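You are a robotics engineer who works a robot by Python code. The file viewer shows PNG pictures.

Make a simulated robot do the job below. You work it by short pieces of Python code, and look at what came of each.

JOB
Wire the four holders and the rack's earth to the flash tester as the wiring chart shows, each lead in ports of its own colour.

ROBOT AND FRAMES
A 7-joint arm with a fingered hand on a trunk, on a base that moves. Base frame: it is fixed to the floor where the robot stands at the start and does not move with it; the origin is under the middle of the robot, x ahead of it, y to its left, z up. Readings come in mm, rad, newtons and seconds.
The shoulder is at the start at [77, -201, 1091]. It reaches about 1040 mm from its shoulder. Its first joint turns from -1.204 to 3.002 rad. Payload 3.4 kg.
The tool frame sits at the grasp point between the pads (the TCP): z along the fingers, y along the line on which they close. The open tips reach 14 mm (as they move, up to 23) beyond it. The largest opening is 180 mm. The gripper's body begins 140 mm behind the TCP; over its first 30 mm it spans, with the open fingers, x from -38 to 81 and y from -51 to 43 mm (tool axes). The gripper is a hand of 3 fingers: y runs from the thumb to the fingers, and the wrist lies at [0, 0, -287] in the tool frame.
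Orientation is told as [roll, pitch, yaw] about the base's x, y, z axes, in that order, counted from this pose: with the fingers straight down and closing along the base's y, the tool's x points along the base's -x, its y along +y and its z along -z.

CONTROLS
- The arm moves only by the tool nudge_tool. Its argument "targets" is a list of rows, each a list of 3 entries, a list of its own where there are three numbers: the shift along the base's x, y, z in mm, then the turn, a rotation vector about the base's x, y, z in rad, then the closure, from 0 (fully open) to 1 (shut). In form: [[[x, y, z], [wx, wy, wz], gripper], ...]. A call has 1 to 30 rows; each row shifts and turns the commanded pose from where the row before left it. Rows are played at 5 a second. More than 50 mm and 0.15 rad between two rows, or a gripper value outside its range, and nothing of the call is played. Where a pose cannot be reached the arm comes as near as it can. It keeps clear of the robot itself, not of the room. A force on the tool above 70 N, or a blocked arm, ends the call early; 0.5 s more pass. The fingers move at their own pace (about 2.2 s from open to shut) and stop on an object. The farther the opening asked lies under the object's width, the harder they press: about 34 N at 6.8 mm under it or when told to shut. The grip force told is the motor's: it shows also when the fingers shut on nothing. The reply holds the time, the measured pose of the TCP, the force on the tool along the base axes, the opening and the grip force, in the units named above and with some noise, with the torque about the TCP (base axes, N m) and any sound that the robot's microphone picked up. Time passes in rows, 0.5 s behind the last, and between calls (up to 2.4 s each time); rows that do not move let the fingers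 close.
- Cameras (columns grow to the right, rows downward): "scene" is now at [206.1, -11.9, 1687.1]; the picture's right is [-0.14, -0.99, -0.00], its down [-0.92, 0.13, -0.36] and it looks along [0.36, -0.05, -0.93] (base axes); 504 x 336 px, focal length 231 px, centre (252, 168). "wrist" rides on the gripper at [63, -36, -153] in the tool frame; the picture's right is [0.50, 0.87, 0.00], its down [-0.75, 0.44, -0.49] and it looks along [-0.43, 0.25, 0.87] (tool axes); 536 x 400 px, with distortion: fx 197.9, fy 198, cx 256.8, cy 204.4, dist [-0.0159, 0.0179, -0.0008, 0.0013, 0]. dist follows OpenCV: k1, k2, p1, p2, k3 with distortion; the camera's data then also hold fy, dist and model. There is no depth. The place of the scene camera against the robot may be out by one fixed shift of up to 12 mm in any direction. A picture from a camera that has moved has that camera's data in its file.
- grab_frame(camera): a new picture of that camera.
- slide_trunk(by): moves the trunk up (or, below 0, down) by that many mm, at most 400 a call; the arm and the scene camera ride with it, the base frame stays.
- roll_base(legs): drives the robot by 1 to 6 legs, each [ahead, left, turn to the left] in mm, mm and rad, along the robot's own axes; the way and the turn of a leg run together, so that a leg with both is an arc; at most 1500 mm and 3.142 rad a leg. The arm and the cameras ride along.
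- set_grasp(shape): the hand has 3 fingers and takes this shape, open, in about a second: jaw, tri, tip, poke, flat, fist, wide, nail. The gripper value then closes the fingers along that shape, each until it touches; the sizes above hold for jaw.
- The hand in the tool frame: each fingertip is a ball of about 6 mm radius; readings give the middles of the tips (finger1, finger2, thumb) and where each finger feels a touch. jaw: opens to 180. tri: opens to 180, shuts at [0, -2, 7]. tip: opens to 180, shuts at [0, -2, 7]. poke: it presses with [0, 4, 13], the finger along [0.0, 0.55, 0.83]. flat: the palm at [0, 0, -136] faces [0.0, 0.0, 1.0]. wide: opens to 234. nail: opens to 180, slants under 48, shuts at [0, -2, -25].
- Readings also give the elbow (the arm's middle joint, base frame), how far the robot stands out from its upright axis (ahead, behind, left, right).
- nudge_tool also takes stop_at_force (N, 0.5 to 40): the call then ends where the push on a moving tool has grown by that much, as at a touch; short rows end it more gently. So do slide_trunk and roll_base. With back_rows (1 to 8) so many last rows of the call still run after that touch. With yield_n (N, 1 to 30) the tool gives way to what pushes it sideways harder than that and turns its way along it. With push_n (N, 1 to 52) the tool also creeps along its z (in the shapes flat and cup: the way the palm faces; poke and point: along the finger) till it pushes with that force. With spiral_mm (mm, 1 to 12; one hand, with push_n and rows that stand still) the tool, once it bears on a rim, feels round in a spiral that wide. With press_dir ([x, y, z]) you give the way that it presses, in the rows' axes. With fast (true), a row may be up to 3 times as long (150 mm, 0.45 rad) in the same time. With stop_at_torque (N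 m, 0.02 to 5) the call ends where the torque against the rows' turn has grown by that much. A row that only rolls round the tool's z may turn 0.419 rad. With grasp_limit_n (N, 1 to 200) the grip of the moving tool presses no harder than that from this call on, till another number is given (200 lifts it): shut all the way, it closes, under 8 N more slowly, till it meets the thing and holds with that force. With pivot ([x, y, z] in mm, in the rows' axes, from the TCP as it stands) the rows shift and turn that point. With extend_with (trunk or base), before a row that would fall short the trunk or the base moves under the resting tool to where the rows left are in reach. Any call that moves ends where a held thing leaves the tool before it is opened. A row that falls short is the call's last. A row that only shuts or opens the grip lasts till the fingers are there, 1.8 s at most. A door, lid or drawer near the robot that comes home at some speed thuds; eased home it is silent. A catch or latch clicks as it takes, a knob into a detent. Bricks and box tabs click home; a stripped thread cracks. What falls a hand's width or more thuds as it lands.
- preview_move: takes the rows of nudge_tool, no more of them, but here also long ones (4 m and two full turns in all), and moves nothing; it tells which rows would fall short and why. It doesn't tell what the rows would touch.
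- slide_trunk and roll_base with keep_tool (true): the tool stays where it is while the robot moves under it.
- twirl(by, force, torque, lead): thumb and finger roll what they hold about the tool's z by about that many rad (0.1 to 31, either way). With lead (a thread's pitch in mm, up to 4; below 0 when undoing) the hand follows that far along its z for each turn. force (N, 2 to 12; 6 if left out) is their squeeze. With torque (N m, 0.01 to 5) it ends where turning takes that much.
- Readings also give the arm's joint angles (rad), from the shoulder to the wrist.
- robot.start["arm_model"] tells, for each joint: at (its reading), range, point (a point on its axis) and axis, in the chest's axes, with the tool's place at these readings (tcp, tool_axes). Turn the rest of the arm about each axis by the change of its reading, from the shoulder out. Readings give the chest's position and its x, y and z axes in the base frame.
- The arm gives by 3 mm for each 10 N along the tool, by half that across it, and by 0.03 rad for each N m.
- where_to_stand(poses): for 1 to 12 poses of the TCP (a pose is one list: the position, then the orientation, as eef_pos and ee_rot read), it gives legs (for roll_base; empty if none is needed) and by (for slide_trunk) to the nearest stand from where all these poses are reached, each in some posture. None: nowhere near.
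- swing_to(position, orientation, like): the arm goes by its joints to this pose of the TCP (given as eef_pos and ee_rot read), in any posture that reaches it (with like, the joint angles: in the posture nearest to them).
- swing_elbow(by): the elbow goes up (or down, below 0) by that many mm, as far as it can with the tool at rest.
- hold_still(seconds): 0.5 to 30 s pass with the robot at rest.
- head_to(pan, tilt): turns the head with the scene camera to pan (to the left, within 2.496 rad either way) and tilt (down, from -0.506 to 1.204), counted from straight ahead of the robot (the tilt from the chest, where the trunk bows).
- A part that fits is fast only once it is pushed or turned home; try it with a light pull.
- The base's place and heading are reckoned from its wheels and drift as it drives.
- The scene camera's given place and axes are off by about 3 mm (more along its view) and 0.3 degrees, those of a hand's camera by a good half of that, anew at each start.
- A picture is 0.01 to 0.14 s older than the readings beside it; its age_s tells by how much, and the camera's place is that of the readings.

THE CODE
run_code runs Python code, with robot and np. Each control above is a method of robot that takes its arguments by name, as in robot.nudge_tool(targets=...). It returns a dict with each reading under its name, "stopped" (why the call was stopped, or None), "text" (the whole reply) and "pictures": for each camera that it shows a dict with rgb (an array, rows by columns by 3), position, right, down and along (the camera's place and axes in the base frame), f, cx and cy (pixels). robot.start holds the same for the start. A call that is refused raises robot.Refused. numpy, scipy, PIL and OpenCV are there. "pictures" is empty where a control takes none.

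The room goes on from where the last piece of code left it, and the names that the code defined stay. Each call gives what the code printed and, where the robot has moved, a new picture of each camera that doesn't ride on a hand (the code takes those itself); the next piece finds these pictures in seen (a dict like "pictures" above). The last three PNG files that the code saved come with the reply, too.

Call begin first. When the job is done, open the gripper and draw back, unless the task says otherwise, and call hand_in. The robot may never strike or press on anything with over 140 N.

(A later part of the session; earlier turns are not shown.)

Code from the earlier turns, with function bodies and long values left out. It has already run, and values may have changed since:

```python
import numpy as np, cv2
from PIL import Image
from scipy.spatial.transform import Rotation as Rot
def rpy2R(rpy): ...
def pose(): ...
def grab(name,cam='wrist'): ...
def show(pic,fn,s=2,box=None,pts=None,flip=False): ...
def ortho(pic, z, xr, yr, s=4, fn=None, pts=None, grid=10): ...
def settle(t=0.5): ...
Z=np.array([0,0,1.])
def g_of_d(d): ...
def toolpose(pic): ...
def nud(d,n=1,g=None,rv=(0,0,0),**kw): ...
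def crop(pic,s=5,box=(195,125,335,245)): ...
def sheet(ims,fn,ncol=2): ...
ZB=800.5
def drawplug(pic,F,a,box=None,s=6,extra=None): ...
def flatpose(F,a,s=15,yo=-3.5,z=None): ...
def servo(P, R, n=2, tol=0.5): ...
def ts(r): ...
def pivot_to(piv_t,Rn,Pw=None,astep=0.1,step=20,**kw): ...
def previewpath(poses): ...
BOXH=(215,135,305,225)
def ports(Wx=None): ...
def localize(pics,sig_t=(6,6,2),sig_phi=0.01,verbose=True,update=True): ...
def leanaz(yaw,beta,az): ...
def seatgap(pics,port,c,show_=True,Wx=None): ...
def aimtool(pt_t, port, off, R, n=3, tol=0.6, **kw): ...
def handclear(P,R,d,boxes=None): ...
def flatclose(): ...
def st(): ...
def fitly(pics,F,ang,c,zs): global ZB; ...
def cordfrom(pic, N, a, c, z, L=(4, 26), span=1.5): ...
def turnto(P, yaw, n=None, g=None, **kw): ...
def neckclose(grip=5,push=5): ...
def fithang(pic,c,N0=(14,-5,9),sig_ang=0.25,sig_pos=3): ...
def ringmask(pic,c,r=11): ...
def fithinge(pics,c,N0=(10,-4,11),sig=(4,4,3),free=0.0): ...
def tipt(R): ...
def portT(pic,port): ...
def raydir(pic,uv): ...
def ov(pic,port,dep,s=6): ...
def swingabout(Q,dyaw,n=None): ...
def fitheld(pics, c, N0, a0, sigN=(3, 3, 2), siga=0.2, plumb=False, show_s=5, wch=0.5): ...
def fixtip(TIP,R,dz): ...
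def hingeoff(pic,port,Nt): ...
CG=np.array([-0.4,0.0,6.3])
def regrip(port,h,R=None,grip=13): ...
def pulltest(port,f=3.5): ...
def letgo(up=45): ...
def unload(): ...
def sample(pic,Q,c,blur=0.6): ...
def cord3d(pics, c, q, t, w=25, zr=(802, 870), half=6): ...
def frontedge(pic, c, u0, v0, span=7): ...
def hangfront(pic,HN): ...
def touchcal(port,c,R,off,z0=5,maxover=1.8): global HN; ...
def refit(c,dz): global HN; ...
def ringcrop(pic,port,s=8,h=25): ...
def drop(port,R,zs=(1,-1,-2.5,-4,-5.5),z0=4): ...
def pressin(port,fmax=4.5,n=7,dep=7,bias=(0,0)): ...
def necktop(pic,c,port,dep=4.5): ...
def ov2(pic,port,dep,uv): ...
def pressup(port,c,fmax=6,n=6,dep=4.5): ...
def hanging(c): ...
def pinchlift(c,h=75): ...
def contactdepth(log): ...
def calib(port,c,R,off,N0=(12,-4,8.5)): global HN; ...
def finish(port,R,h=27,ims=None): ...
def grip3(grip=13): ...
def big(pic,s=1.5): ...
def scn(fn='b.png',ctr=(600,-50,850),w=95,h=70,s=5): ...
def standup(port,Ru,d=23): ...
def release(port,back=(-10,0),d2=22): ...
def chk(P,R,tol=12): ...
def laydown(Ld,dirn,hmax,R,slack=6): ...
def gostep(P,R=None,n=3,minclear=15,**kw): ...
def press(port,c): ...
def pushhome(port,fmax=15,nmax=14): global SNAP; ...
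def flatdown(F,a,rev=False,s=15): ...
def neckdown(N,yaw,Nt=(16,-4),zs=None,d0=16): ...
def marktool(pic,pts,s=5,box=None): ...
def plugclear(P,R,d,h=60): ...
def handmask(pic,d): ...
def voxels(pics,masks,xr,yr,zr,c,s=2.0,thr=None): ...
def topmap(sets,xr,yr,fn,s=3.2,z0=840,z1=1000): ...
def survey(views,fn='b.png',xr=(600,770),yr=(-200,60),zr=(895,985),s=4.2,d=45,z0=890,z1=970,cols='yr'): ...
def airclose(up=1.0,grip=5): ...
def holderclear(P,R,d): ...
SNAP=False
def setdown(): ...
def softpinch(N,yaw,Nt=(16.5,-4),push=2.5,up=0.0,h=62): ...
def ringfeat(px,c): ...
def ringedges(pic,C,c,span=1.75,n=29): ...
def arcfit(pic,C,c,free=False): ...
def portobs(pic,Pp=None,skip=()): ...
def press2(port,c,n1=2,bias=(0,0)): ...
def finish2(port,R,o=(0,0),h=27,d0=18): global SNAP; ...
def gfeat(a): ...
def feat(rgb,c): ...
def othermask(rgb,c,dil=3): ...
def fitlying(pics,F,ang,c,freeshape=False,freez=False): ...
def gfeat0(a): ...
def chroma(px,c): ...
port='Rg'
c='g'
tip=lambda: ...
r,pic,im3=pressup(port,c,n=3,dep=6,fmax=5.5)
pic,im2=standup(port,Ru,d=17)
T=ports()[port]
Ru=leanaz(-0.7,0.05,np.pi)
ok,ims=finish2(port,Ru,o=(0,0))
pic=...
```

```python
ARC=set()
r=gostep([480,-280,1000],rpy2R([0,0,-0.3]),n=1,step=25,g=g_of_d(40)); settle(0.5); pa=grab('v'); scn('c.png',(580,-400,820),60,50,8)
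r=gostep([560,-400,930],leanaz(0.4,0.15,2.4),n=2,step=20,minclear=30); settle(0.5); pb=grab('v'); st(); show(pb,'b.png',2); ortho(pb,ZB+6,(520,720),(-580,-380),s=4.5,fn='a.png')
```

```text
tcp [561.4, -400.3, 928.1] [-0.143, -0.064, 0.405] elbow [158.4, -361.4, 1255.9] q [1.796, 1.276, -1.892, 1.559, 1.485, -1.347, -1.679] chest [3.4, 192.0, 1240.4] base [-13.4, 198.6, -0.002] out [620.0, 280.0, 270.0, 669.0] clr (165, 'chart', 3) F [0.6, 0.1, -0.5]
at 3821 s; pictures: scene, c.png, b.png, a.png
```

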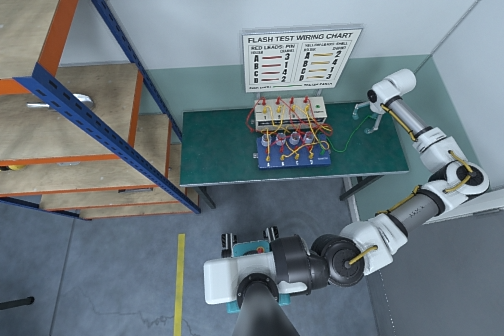

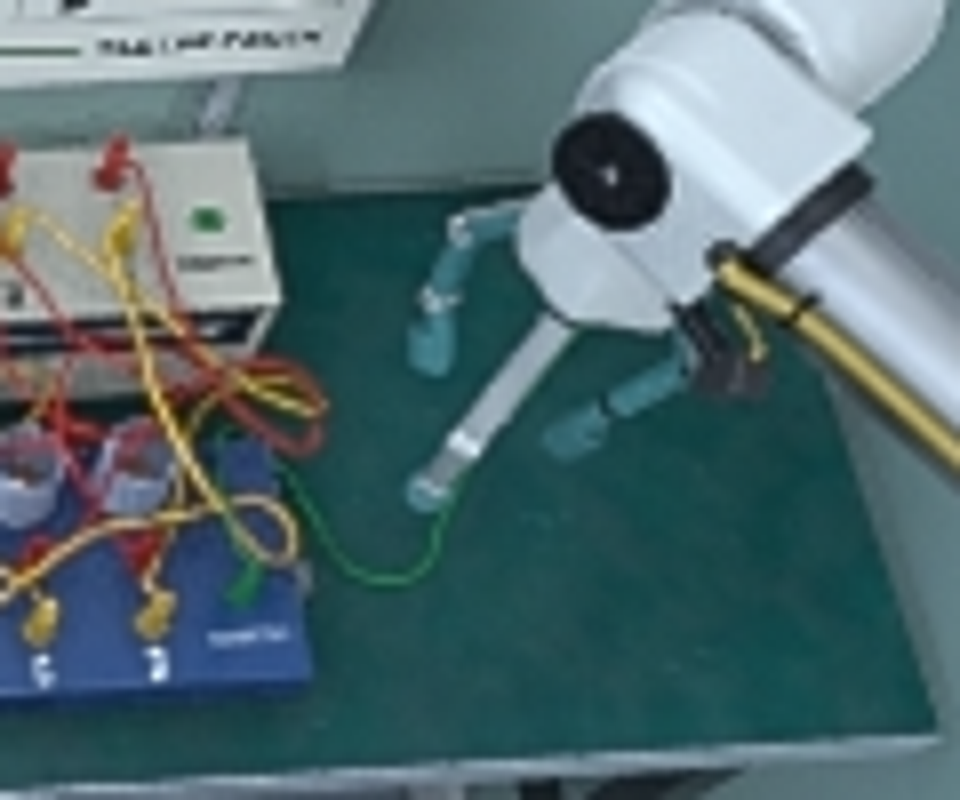

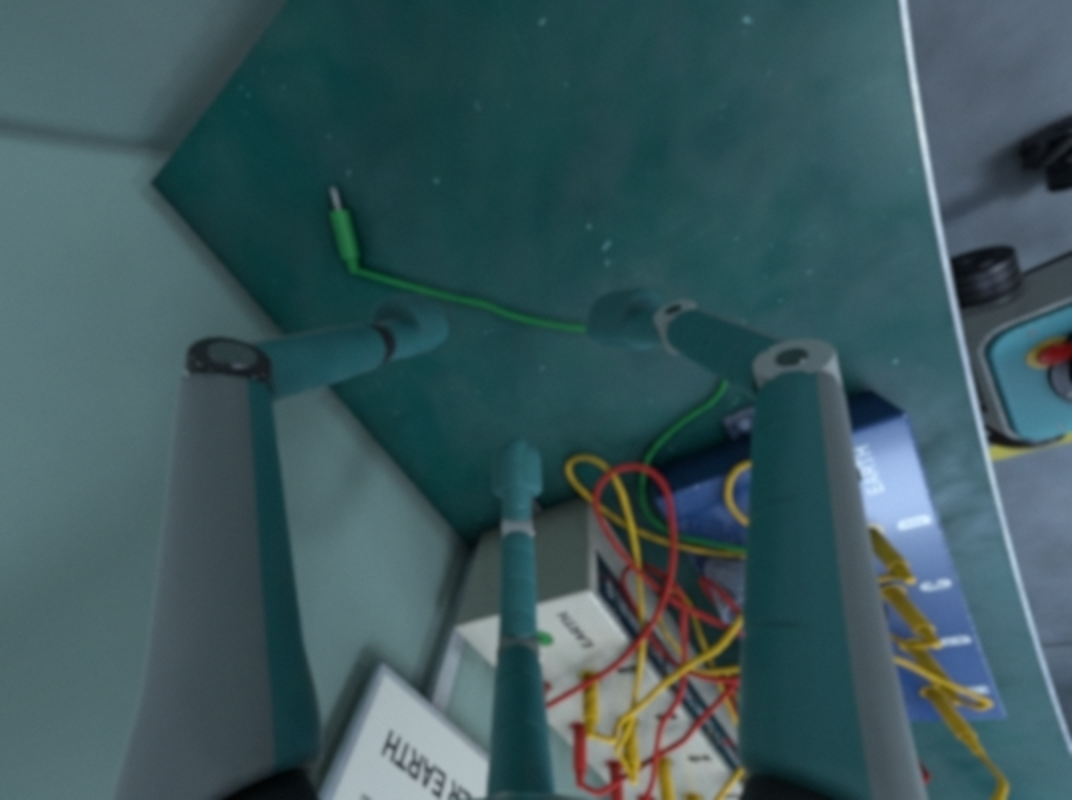

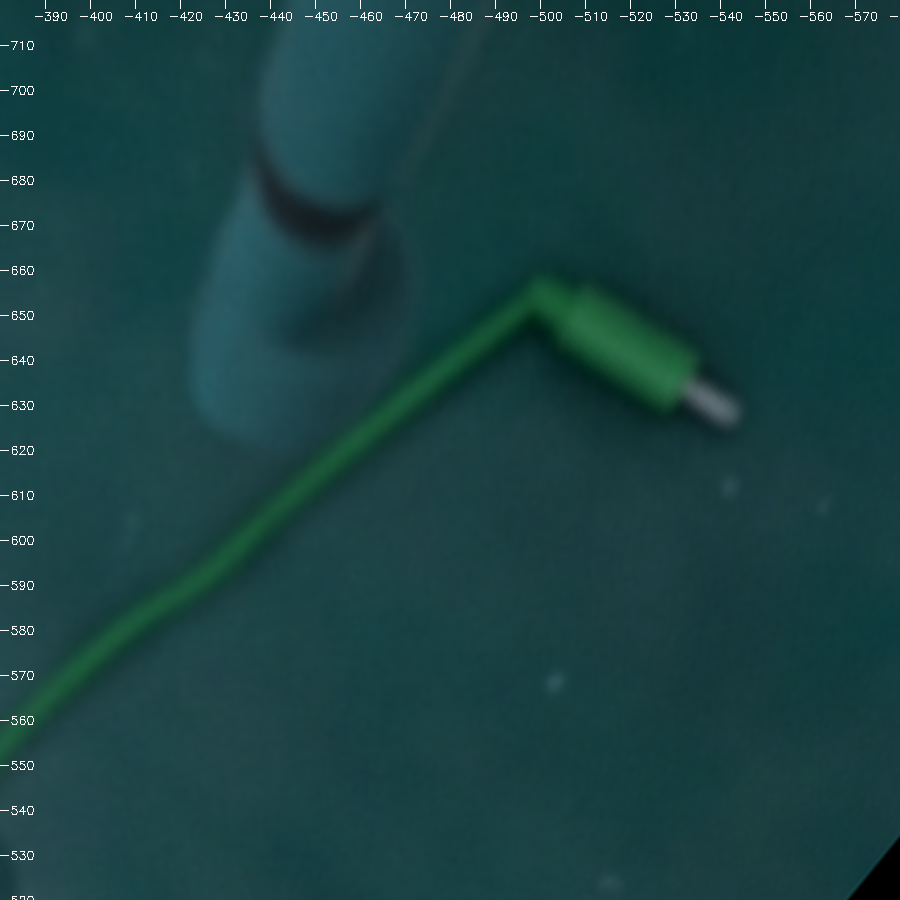

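```python
R=leanaz(-0.52,0.3,2.44); P_=np.array([655,-470,ZB+16.]); print(handclear(P_,R,7,boxes=['wall','sidewall','chart','tester']))
print(previewpath([([620,-450,880],R),(P_,R),([500,-470,ZB+16],leanaz(-0.52,0.15,2.44))]))
r=gostep([620,-450,880],R,n=2,step=15,minclear=25); st(); nud([0,0,0],3,g=g_of_d(12)); r=nud([0,0,0],4,g=1.0,grasp_limit_n=3); ts(r)
r=gostep(P_+[0,0,22],R,n=2,step=10,minclear=20,stop_at_force=3); st(); pic=grab('q'); show(pic,'a.png',2)
```

```text
(54.6, 'wall')
every row is in reach

tcp [618.5, -447.2, 884.2] [-0.051, -0.294, -0.511] elbow [195.7, -345.0, 1242.5] q [1.703, 1.178, -1.955, 1.36, 1.417, -1.1, -0.803] chest [3.4, 193.3, 1238.8] base [-13.4, 198.6, -0.002] out [696.0, 280.0, 270.0, 707.0] clr (132, 'wall', 4) F [-0.1, 1.2, 1.1]
F [-0.9, 0.3, -0.6] w 0.0 gf 3.0 tips [[5, 4, 8], [-6, 4, 7], [0, -4, 8]] touch None 
tcp [655.2, -469.3, 837.6] [-0.054, -0.29, -0.519] elbow [245.4, -313.2, 1217.6] q [1.569, 1.014, -1.923, 1.047, 1.517, -1.009, -0.939] chest [3.5, 191.5, 1239.0] base [-13.5, 198.6, -0.002] out [715.0, 280.0, 270.0, 713.0] clr (93, 'wall', 4) F [0.6, -0.2, 0.5]
at 3831 s; pictures: scene, a.png
```

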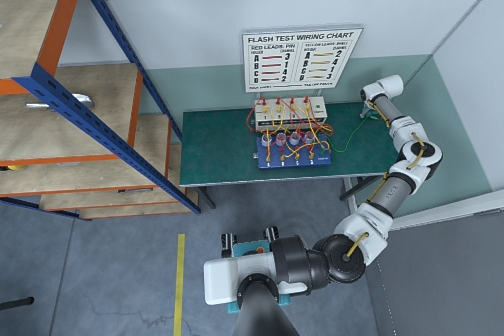

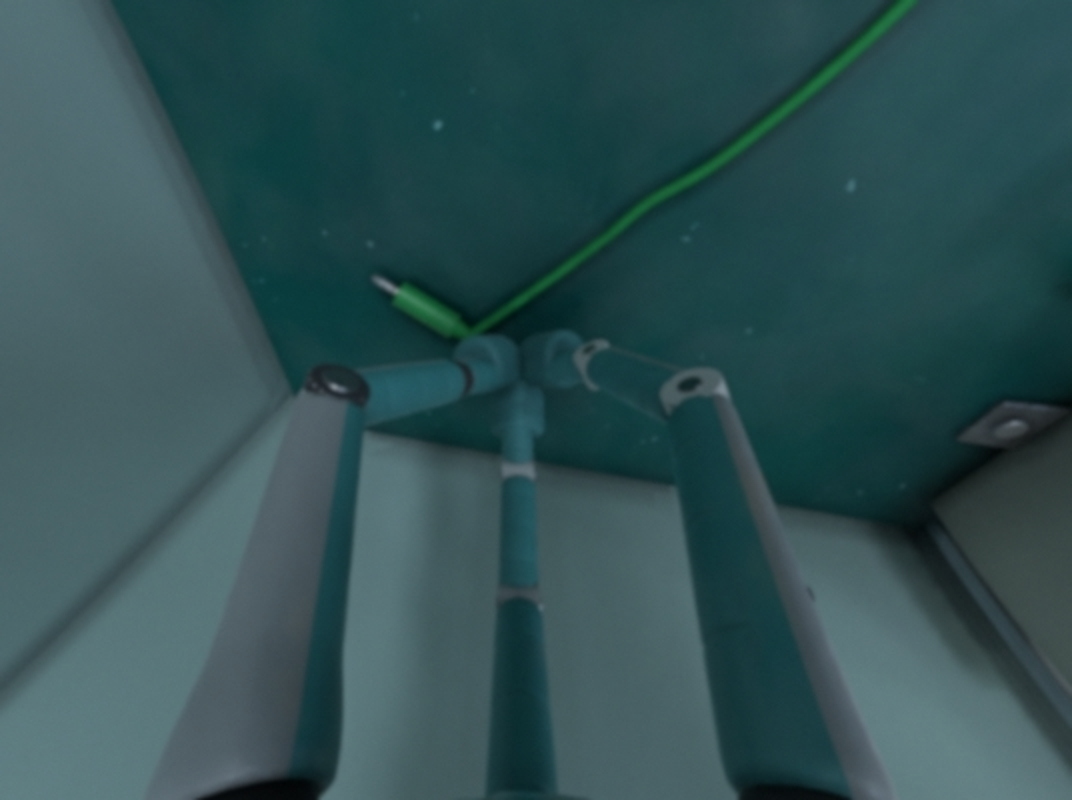

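```python
r=nud([0,0,-14],5,stop_at_force=2.5); r=nud([0,0,-14],12,stop_at_force=2.5); ts(r); print(pose()[0]); z0=pose()[0][2]; ims=[]
for i in range(4):
    r=nud([-36,0,z0+0.3-pose()[0][2]],7,stop_at_force=4); print(pose()[0],r['force'],r['stopped']); ims.append(crop(grab('q'),3,(160,90,360,260)))
sheet(ims,'a.png',2); st()
```

```text
F [0.4, 0.5, 1.5] w 0.0 gf 3.1 tips [[4, 4, 8], [-7, 3, 7], [0, -4, 8]] touch None stopped in row 10: the force on the tool changed by as much as was asked; the commanded pose now lies on the row's line, as far along as the tool got
[ 654.7 -470.2  816.9]
[ 619.1 -470.4  816.2] [0.2, 0.0, -0.3] None
[ 584.1 -469.7  816. ] [0.1, 0.4, 1.0] None
[ 548.9 -469.7  818.7] [0.0, 0.0, -0.5] None
[ 512.  -468.2  818.9] [1.5, -0.2, 2.1] None
tcp [512.0, -468.2, 818.9] [-0.057, -0.294, -0.517] elbow [99.1, -377.5, 1222.6] q [1.6, 1.436, -1.967, 1.635, 1.251, -0.997, -0.705] chest [3.5, 191.4, 1234.4] base [-13.5, 198.6, -0.002] out [572.0, 280.0, 270.0, 711.0] clr (113, 'bench', 4) F [1.5, -0.2, 2.1]
at 3843 s; pictures: scene, a.png
```

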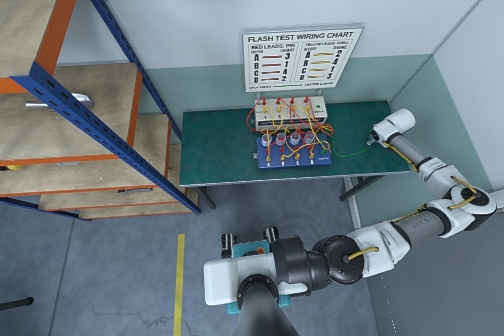

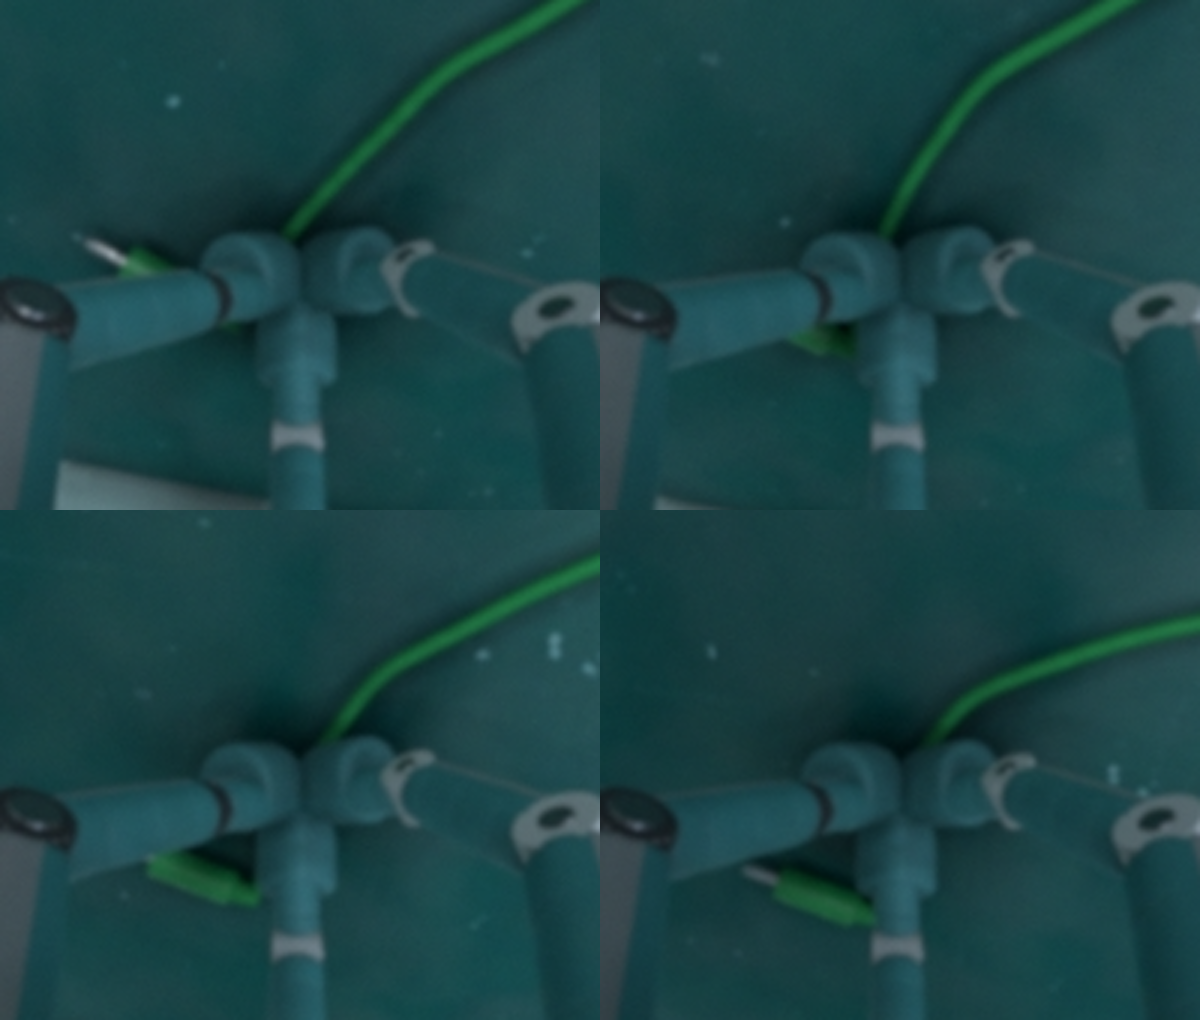

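```python
r=nud([0,0,35],6); r=gostep([545,-465,875],rpy2R([0,0,0.5]),n=2,step=15,g=g_of_d(32),minclear=25); settle(0.6); pb=grab('v'); st(); show(pb,'b.png',2); ortho(pb,ZB+6,(470,630),(-570,-410),s=5.5,fn='a.png')
```

```text
tcp [544.7, -463.5, 875.1] [0.002, -0.004, 0.501] elbow [200.0, -344.8, 1239.9] q [1.738, 1.168, -1.946, 1.154, 1.721, -1.346, -2.117] chest [5.0, 191.1, 1231.2] base [-13.5, 198.6, -0.002] out [605.0, 280.0, 270.0, 750.0] clr (114, 'sidewall', 3) F [-0.1, 0.6, 0.2]
at 3850 s; pictures: scene, b.png, a.png
```

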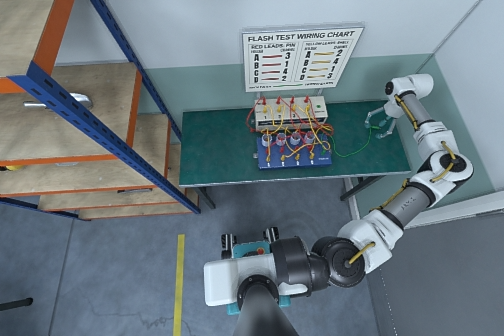

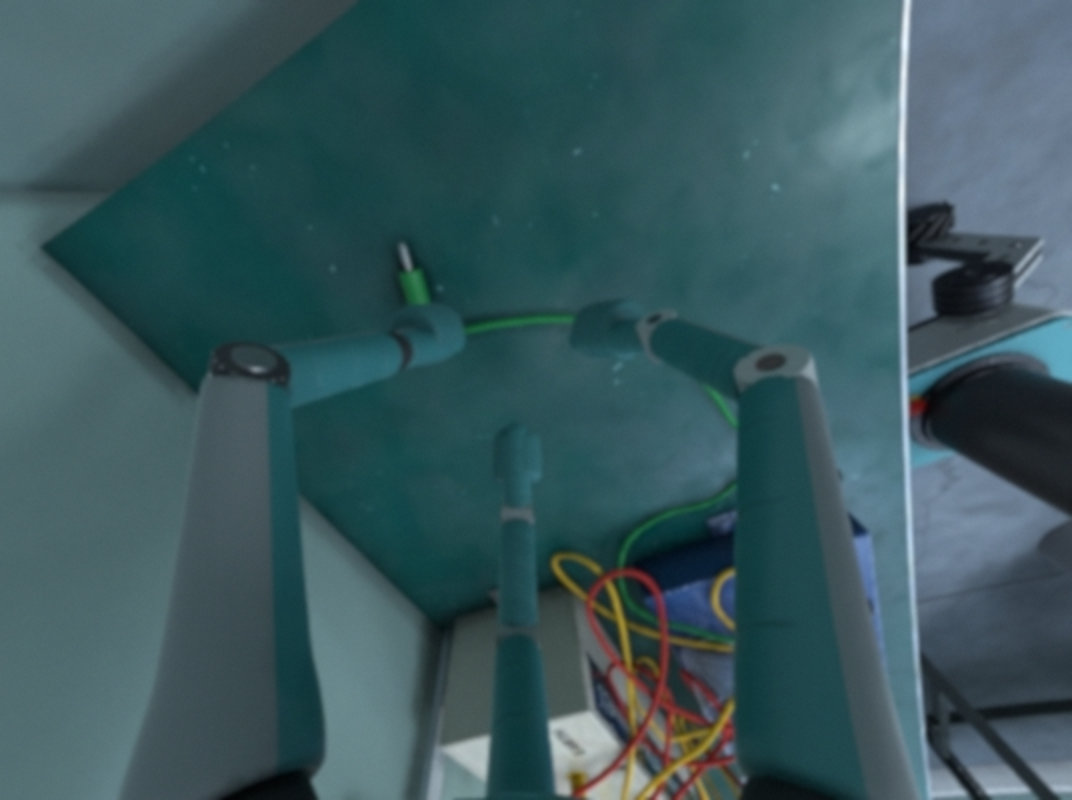

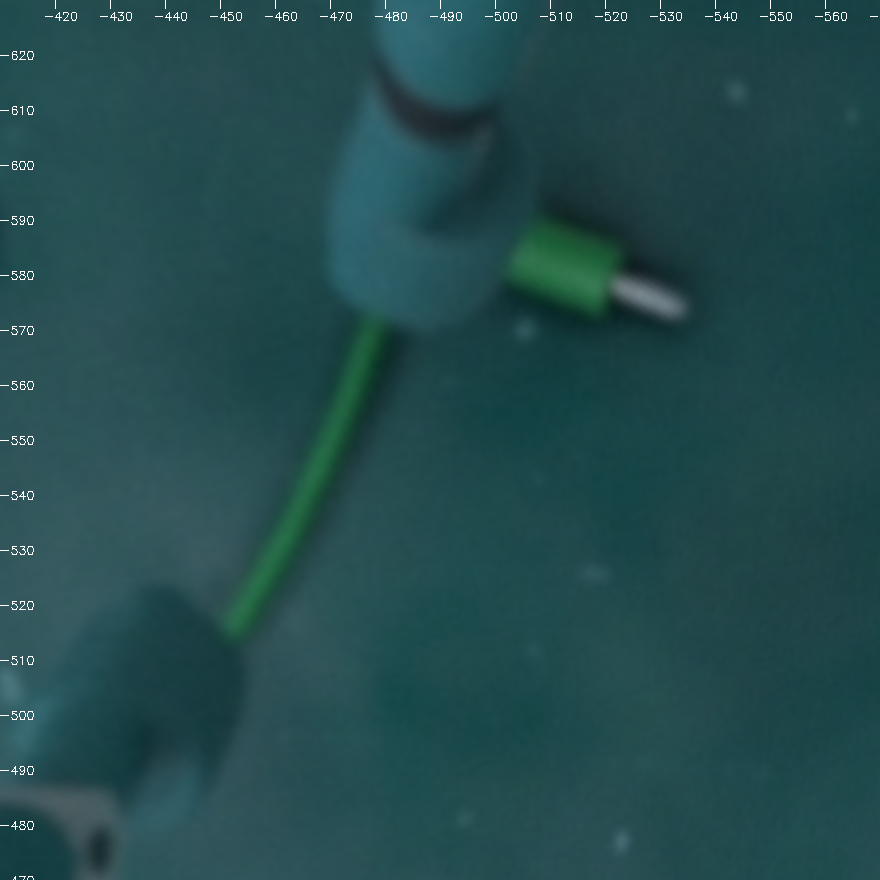

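```python
R=rpy2R([0,0,-1.9]); r=gostep([570,-480,870],R,n=4,step=15,astep=0.12,g=g_of_d(28),minclear=25); settle(0.5); st(); pic=grab('v')
F,a,x,e=fitly([pic],[578,-521],-1.9,'g',ZB); print(F,x[2],e)
P_,R_=flatpose(F-30*a,-a,15); print(P_,handclear(P_,R_,24,boxes=['wall','sidewall']))
r=gostep(P_+[0,0,35],R_,n=1,step=10,g=g_of_d(24),minclear=25); settle(0.5); st(); pic=grab('v'); F,a,x,e=fitly([pic],F[:2],x[2],'g',ZB); print(F,x[2],e); Image.fromarray(drawplug(pic,F,a)).save('a.png'); show(pic,'b.png',2)
```

```text
tcp [570.5, -480.8, 868.9] [0.0, -0.002, -1.898] elbow [240.7, -314.9, 1237.0] q [1.588, 1.026, -1.85, 0.874, 1.745, -1.339, 0.155] chest [1.9, 191.4, 1249.1] base [-13.5, 198.6, -0.002] out [645.0, 280.0, 270.0, 753.0] clr (101, 'sidewall', 3) F [-0.8, 0.6, 0.0]
[ 579.968 -520.852  807.   ] -1.9186890342603335 0.455408171807988
[ 588.372 -507.944  815.8  ] (62.6, 'sidewall')
Traceback (most recent call last):
  File "code391", line 4, in <module>
    r=gostep(P_+[0,0,35],R_,n=1,step=10,g=g_of_d(24),minclear=25); settle(0.5); st(); pic=grab('v'); F,a,x,e=fitly([pic],F[:2],x[2],'g',ZB); print(F,x[2],e); Image.fromarray(drawplug(pic,F,a)).save('a.png'); show(pic,'b.png',2)
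  File "code212", line 8, in gostep
    if r['joint angles'][3]<0.55: raise RuntimeError(f'arm nearly straight {r["joint angles"]}')
                                  ^^^^^^^^^^^^^^^^^^^^^^^^^^^^^^^^^^^^^^^^^^^^^^^^^^^^^^^^^^^^^^
RuntimeError: arm nearly straight [1.491, 0.827, -1.785, 0.44, 1.799, -1.374, -0.058]
at 3859 s; pictures: scene
```

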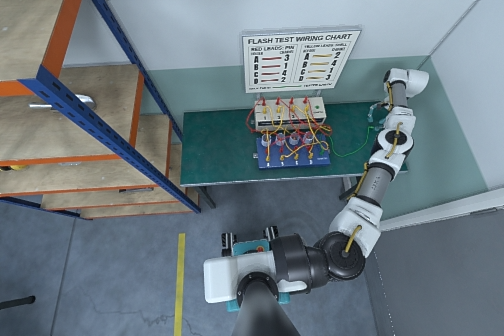

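```python
st(); Rt=Rot.from_rotvec(np.array([-np.sin(2.1),np.cos(2.1),0])*0.11).as_matrix(); R2_=Rt@R_
r=pivot_to(np.array([0,0,7.]),R2_,P_+R_@np.array([0,0,7.])+[0,0,35],astep=0.04,step=5); settle(0.5); st(); pic=grab('v'); F,a,x,e=fitly([pic],F[:2],x[2],'g',ZB); print(F,x[2],e); Image.fromarray(drawplug(pic,F,a)).save('a.png'); show(pic,'b.png',2)
```

```text
tcp [582.3, -500.2, 856.0] [-0.002, -0.005, -1.918] elbow [295.2, -264.4, 1211.8] q [1.491, 0.827, -1.785, 0.44, 1.799, -1.374, -0.058] chest [2.7, 191.9, 1249.1] base [-13.5, 198.6, -0.002] out [672.0, 280.0, 270.0, 770.0] clr (83, 'sidewall', 3) F [-0.4, -0.7, 0.0]
tcp [586.9, -506.1, 853.0] [0.088, -0.068, -1.919] elbow [243.4, -315.7, 1235.7] q [1.63, 1.012, -2.007, 0.876, 1.763, -1.185, 0.19] chest [2.3, 191.9, 1244.9] base [-13.5, 198.6, -0.002] out [657.0, 280.0, 270.0, 770.0] clr (97, 'sidewall', 3) F [0.1, 0.2, 0.5]
[ 579.038 -521.05   807.   ] -1.9233559755621037 0.5064146275498623
at 3861 s; pictures: scene, a.png, b.png
```

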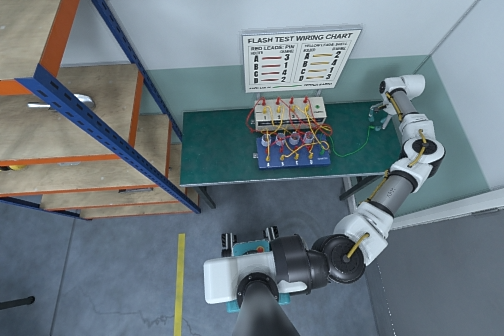

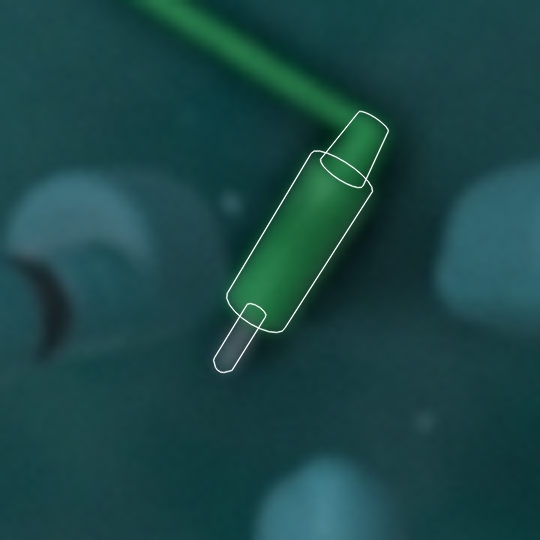

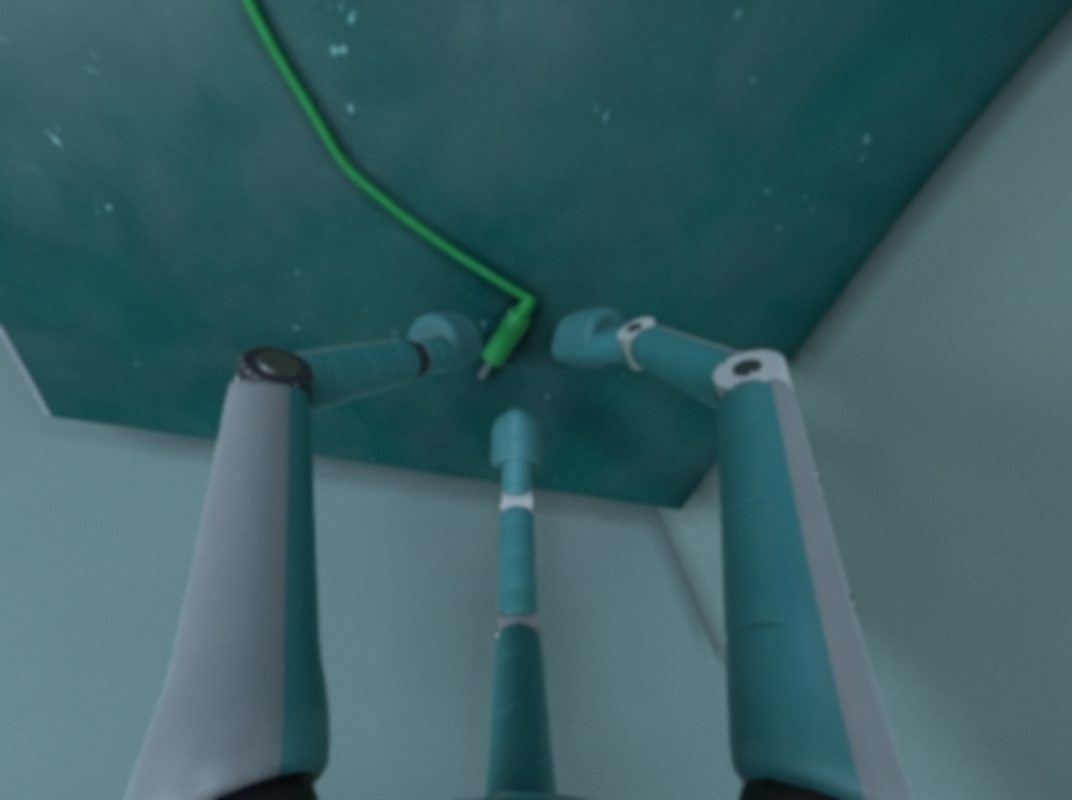

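```python
P_,R_=flatpose(F-30*a,-a,15); R2_=Rt@R_; P2_=P_+R_@np.array([0,0,7.])-R2_@np.array([0,0,7.])+[0,0,1.3]
nud([0,0,-15],2,g=g_of_d(19)); pic=servo(P2_+[0,0,5],R2_); print('err',toolpose(pic)[0]-P2_)
r=nud([0,0,-9],12,stop_at_force=3); ts(r); pic=grab('q'); print('err',toolpose(pic)[0]-P2_); im0=crop(pic,5,BOXH)
r,ims=flatclose(); sheet([cv2.resize(i,(500,500)) for i in [im0]+ims],'a.png',3); st()
```

```text
err [-1.584  1.572  4.262]
F [-0.2, 0.0, 2.8] w 26.2 gf 0.0 tips [[16, 10, 7], [-16, 10, 7], [0, -19, 7]] touch [None, None, [3.7, -19.4, 14.5]] stopped in row 11: the force on the tool changed by as much as was asked; the commanded pose now lies on the row's line, as far along as the tool got
err [ 0.207 -0.316 -1.235]
F [-1.1, 0.6, 3.9] w 12.9 gf 2.8 tips [[5, 6, 7], [-6, 5, 6], [0, -15, 7]] touch [[4.0, 0.9, 8.0], [-4.6, 0.6, 8.0], [2.2, -14.1, 10.9]] 
F [0.6, 0.7, -0.3] w 11.4 gf 2.4 tips [[4, 5, 7], [-6, 5, 6], [0, -15, 7]] touch [[2.6, 0.9, 8.3], [-4.4, 2.4, 7.6], [0.3, -10.2, 8.8]] 
tcp [586.7, -507.6, 824.4] [0.088, -0.075, -1.927] elbow [253.6, -308.6, 1216.3] q [1.574, 0.995, -1.981, 0.84, 1.759, -1.157, 0.187] chest [4.0, 191.5, 1238.1] base [-13.4, 198.6, -0.002] out [649.0, 280.0, 270.0, 763.0] clr (96, 'sidewall', 3) F [0.6, 0.7, -0.3]
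at 3870 s; pictures: scene, a.png
```

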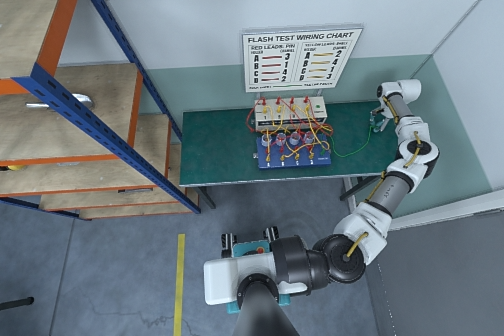

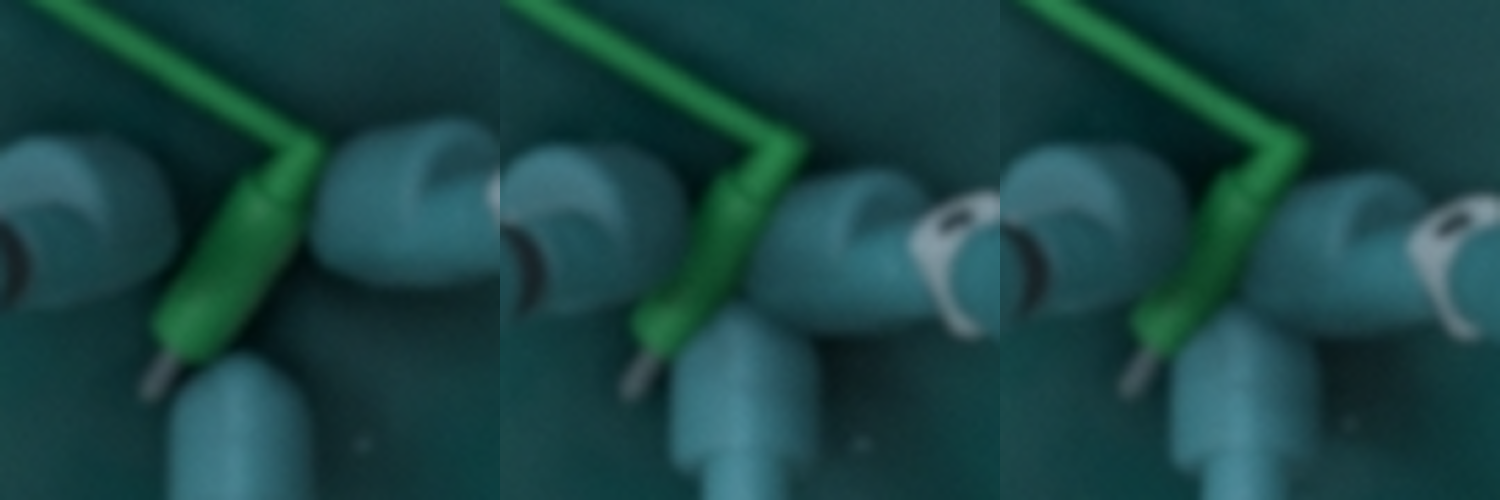

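```python
NT=np.array([24,-5,8.]); nud([0,0,8],3)
R=rpy2R([0,0,-1.0]); r=gostep(np.array([565,-440,826.])-R@NT,R,n=2,step=10,astep=0.08); ts(r); ims=[crop(grab('q'),2.5,(150,60,370,260))]
R=rpy2R([0,0,-0.25]); r=gostep(np.array([545,-405,824.])-R@NT,R,n=2,step=10,astep=0.08); ts(r); ims.append(crop(grab('q'),2.5,(150,60,370,260)))
r=gostep(np.array([570,-411,818.])-R@NT,R,n=1,step=6); ts(r); ims.append(crop(grab('q'),2.5,(150,60,370,260)))
sheet(ims,'a.png',3); show(grab('q'),'b.png',2); st()
```

```text
F [-0.2, 0.1, 0.3] w 11.3 gf 3.5 tips [[4, 5, 7], [-6, 5, 6], [0, -15, 7]] touch [[2.8, 1.1, 8.0], [-3.6, 2.1, 7.0], [-0.2, -11.0, 9.0]] 
F [0.0, 0.3, 0.2] w 11.3 gf 2.6 tips [[4, 5, 7], [-6, 5, 6], [0, -15, 7]] touch [[3.0, 0.9, 7.9], [-3.8, 2.3, 6.8], [-0.7, -10.5, 9.2]] 
F [-0.3, 1.0, -0.3] w 10.7 gf 3.1 tips [[4, 5, 7], [-6, 5, 6], [0, -15, 7]] touch [[2.5, 1.4, 8.0], [-3.7, 1.5, 8.3], [0.5, -11.5, 9.1]] 
tcp [596.5, -412.8, 824.2] [-0.003, -0.001, -0.25] elbow [248.0, -308.0, 1216.5] q [1.536, 1.0, -1.838, 1.026, 1.702, -1.267, -1.311] chest [1.9, 193.1, 1243.8] base [-13.4, 198.6, -0.002] out [672.0, 280.0, 270.0, 680.0] clr (113, 'wall', 3) F [-0.3, 1.0, -0.3]
at 3880 s; pictures: scene, a.png, b.png
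```

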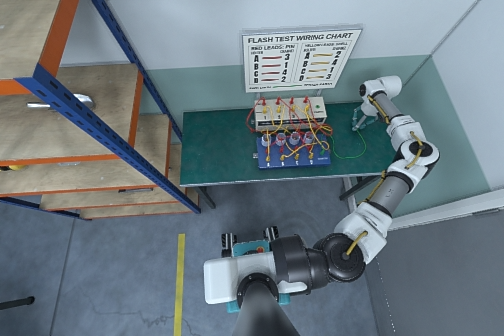

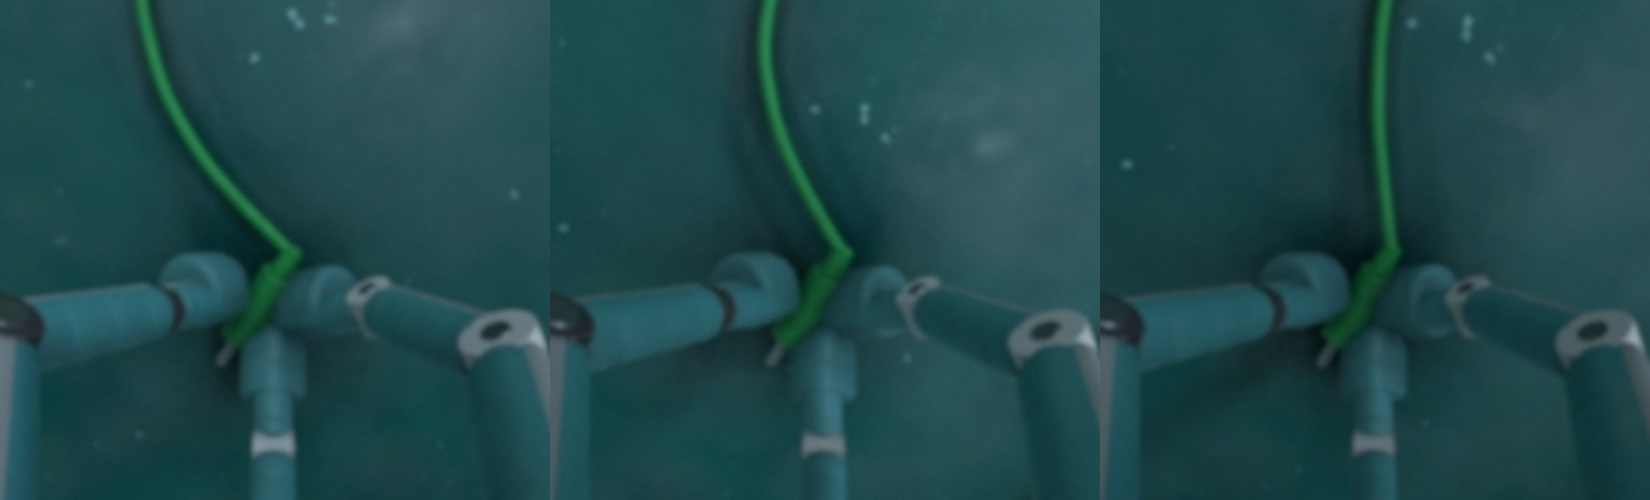

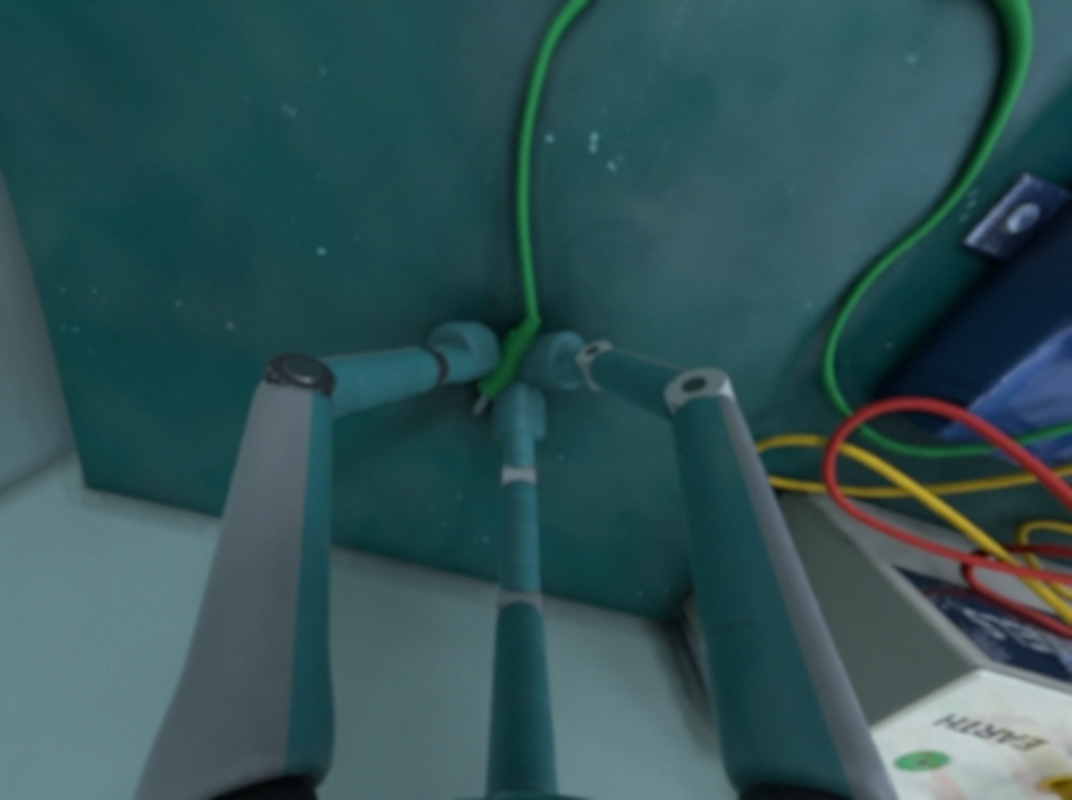

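```python
R=rpy2R([0,0,0.33]); Nw=pose()[0]+pose()[1]@NT; r=pivot_to(NT,R,Nw+[4,1,0],astep=0.08,step=4); ims=[crop(grab('q'),2.5,(150,60,370,260))]
r=nud([0,0,-14],10,stop_at_force=2.5); ts(r); nud([0,0,1.2],2); nud([0,0,0],3,g=g_of_d(20)); settle(0.5); ims.append(crop(grab('q'),2.5,(150,60,370,260))); Pn=pose()[0]; nud([0,0,30],5); nud([0,0,20],2,g=g_of_d(30))
r=turnto([560,-410,868],-1.4,n=14); st(); r=turnto([560,-412,865],-3.05,n=14); settle(0.5); st(); pic=grab('v'); ims.append(crop(pic,2.5,(150,60,370,260))); sheet(ims,'a.png',3)
ortho(pic,ZB+6,(510,650),(-480,-340),s=5.5,fn='b.png')
```

```text
F [0.3, -0.8, 1.6] w 10.6 gf 2.5 tips [[4, 4, 7], [-6, 4, 6], [0, -15, 7]] touch [[2.3, 1.5, 7.7], [-4.5, 1.8, 7.0], [-0.2, -11.6, 8.3]] stopped in row 9: the force on the tool changed by as much as was asked; the commanded pose now lies on the row's line, as far along as the tool got
tcp [559.4, -408.6, 869.4] [-0.004, -0.001, -1.399] elbow [202.2, -343.8, 1246.4] q [1.688, 1.154, -1.902, 1.288, 1.667, -1.332, -0.058] chest [3.5, 192.7, 1239.2] base [-13.5, 198.6, -0.002] out [628.0, 280.0, 270.0, 669.0] clr (148, 'wall', 3) F [0.0, 0.5, 0.1]
tcp [560.6, -412.2, 865.0] [-0.006, -0.006, -3.048] elbow [202.7, -338.2, 1247.8] q [1.717, 1.138, -1.962, 1.258, 1.705, -1.311, 1.569] chest [4.1, 191.1, 1237.1] base [-13.5, 198.6, -0.002] out [657.0, 280.0, 270.0, 660.0] clr (146, 'wall', 3) F [0.0, 0.0, 0.6]
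at 3897 s; pictures: scene, a.png, b.png
```

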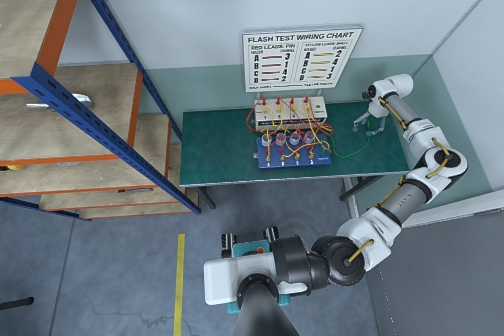

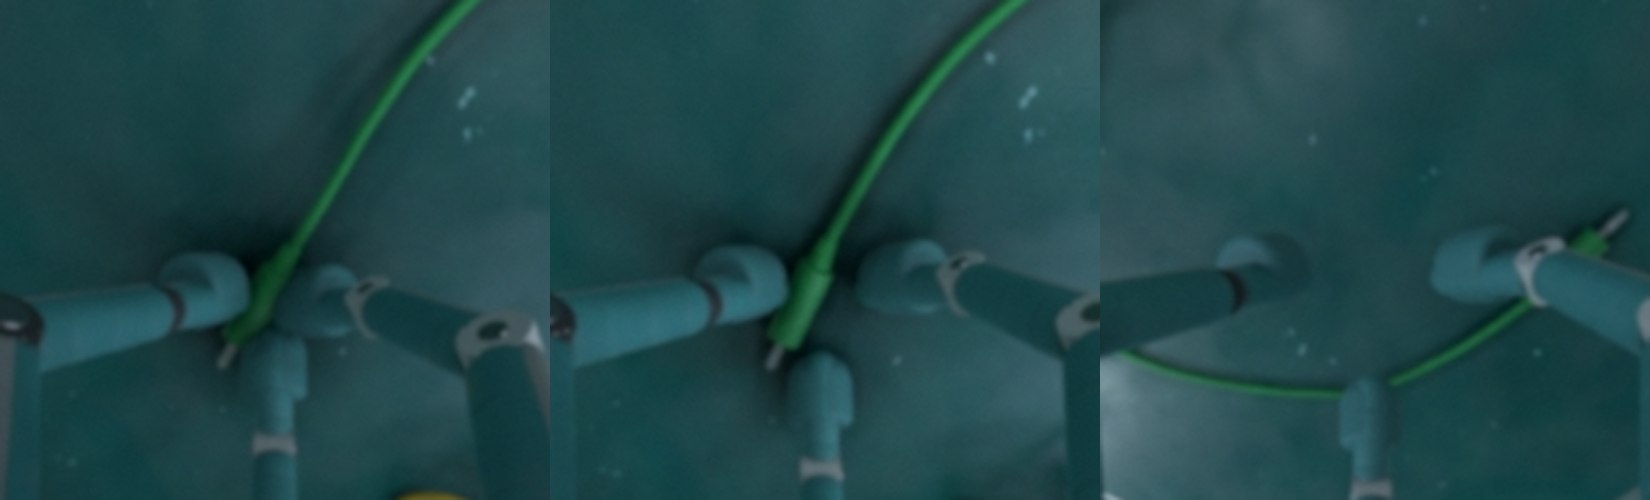

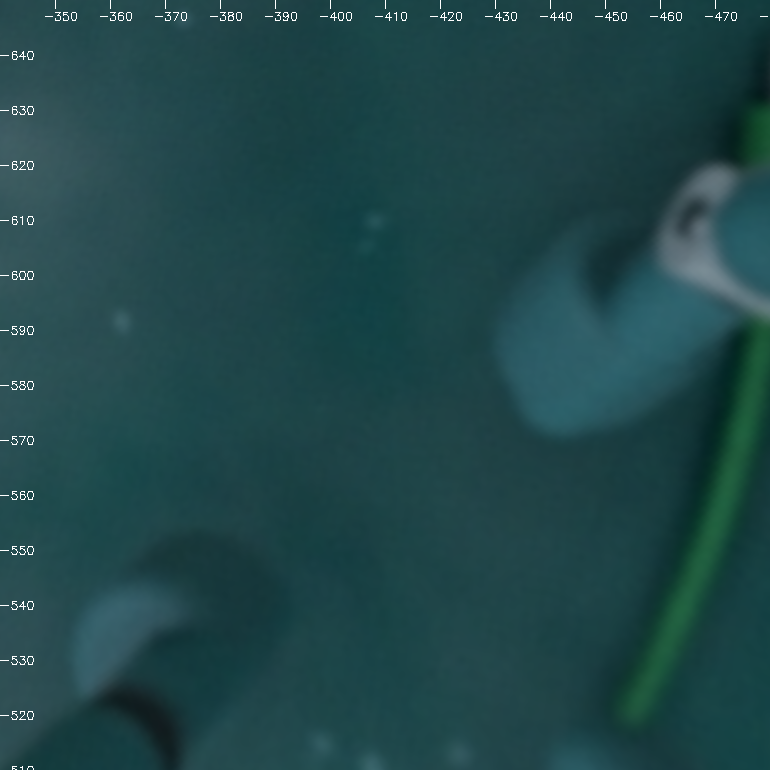

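```python
r=turnto([568,-470,860],-3.55,n=8,g=g_of_d(26)); settle(0.8); st(); pic=grab('v')
F,a,x,e=fitly([pic],[631,-481],-0.05,'g',ZB); N=F-40*a; t=cordfrom(pic,N,a,'g',ZB); h=np.arctan2(-t[1],-t[0]); print(F,x[2],e,N,h)
ortho(pic,ZB+6,(530,670),(-550,-410),s=5.5,fn='b.png',pts=[F,N]); show(pic,'a.png',2)
```

```text
tcp [567.7, -468.8, 861.6] [-0.001, -0.004, 2.736] elbow [237.0, -323.0, 1236.6] q [1.648, 1.056, -1.92, 0.963, 1.768, -1.323, 1.854] chest [4.3, 191.0, 1237.1] base [-13.5, 198.6, -0.002] out [681.0, 280.0, 270.0, 730.0] clr (111, 'sidewall', 3) F [-0.6, -0.1, 0.5]
[ 629.643 -482.88   807.   ] -0.0792004369191903 0.2096350742547048 [ 589.768 -479.715  807.   ] 2.931407964702099
at 3899 s; pictures: scene, b.png, a.png
```

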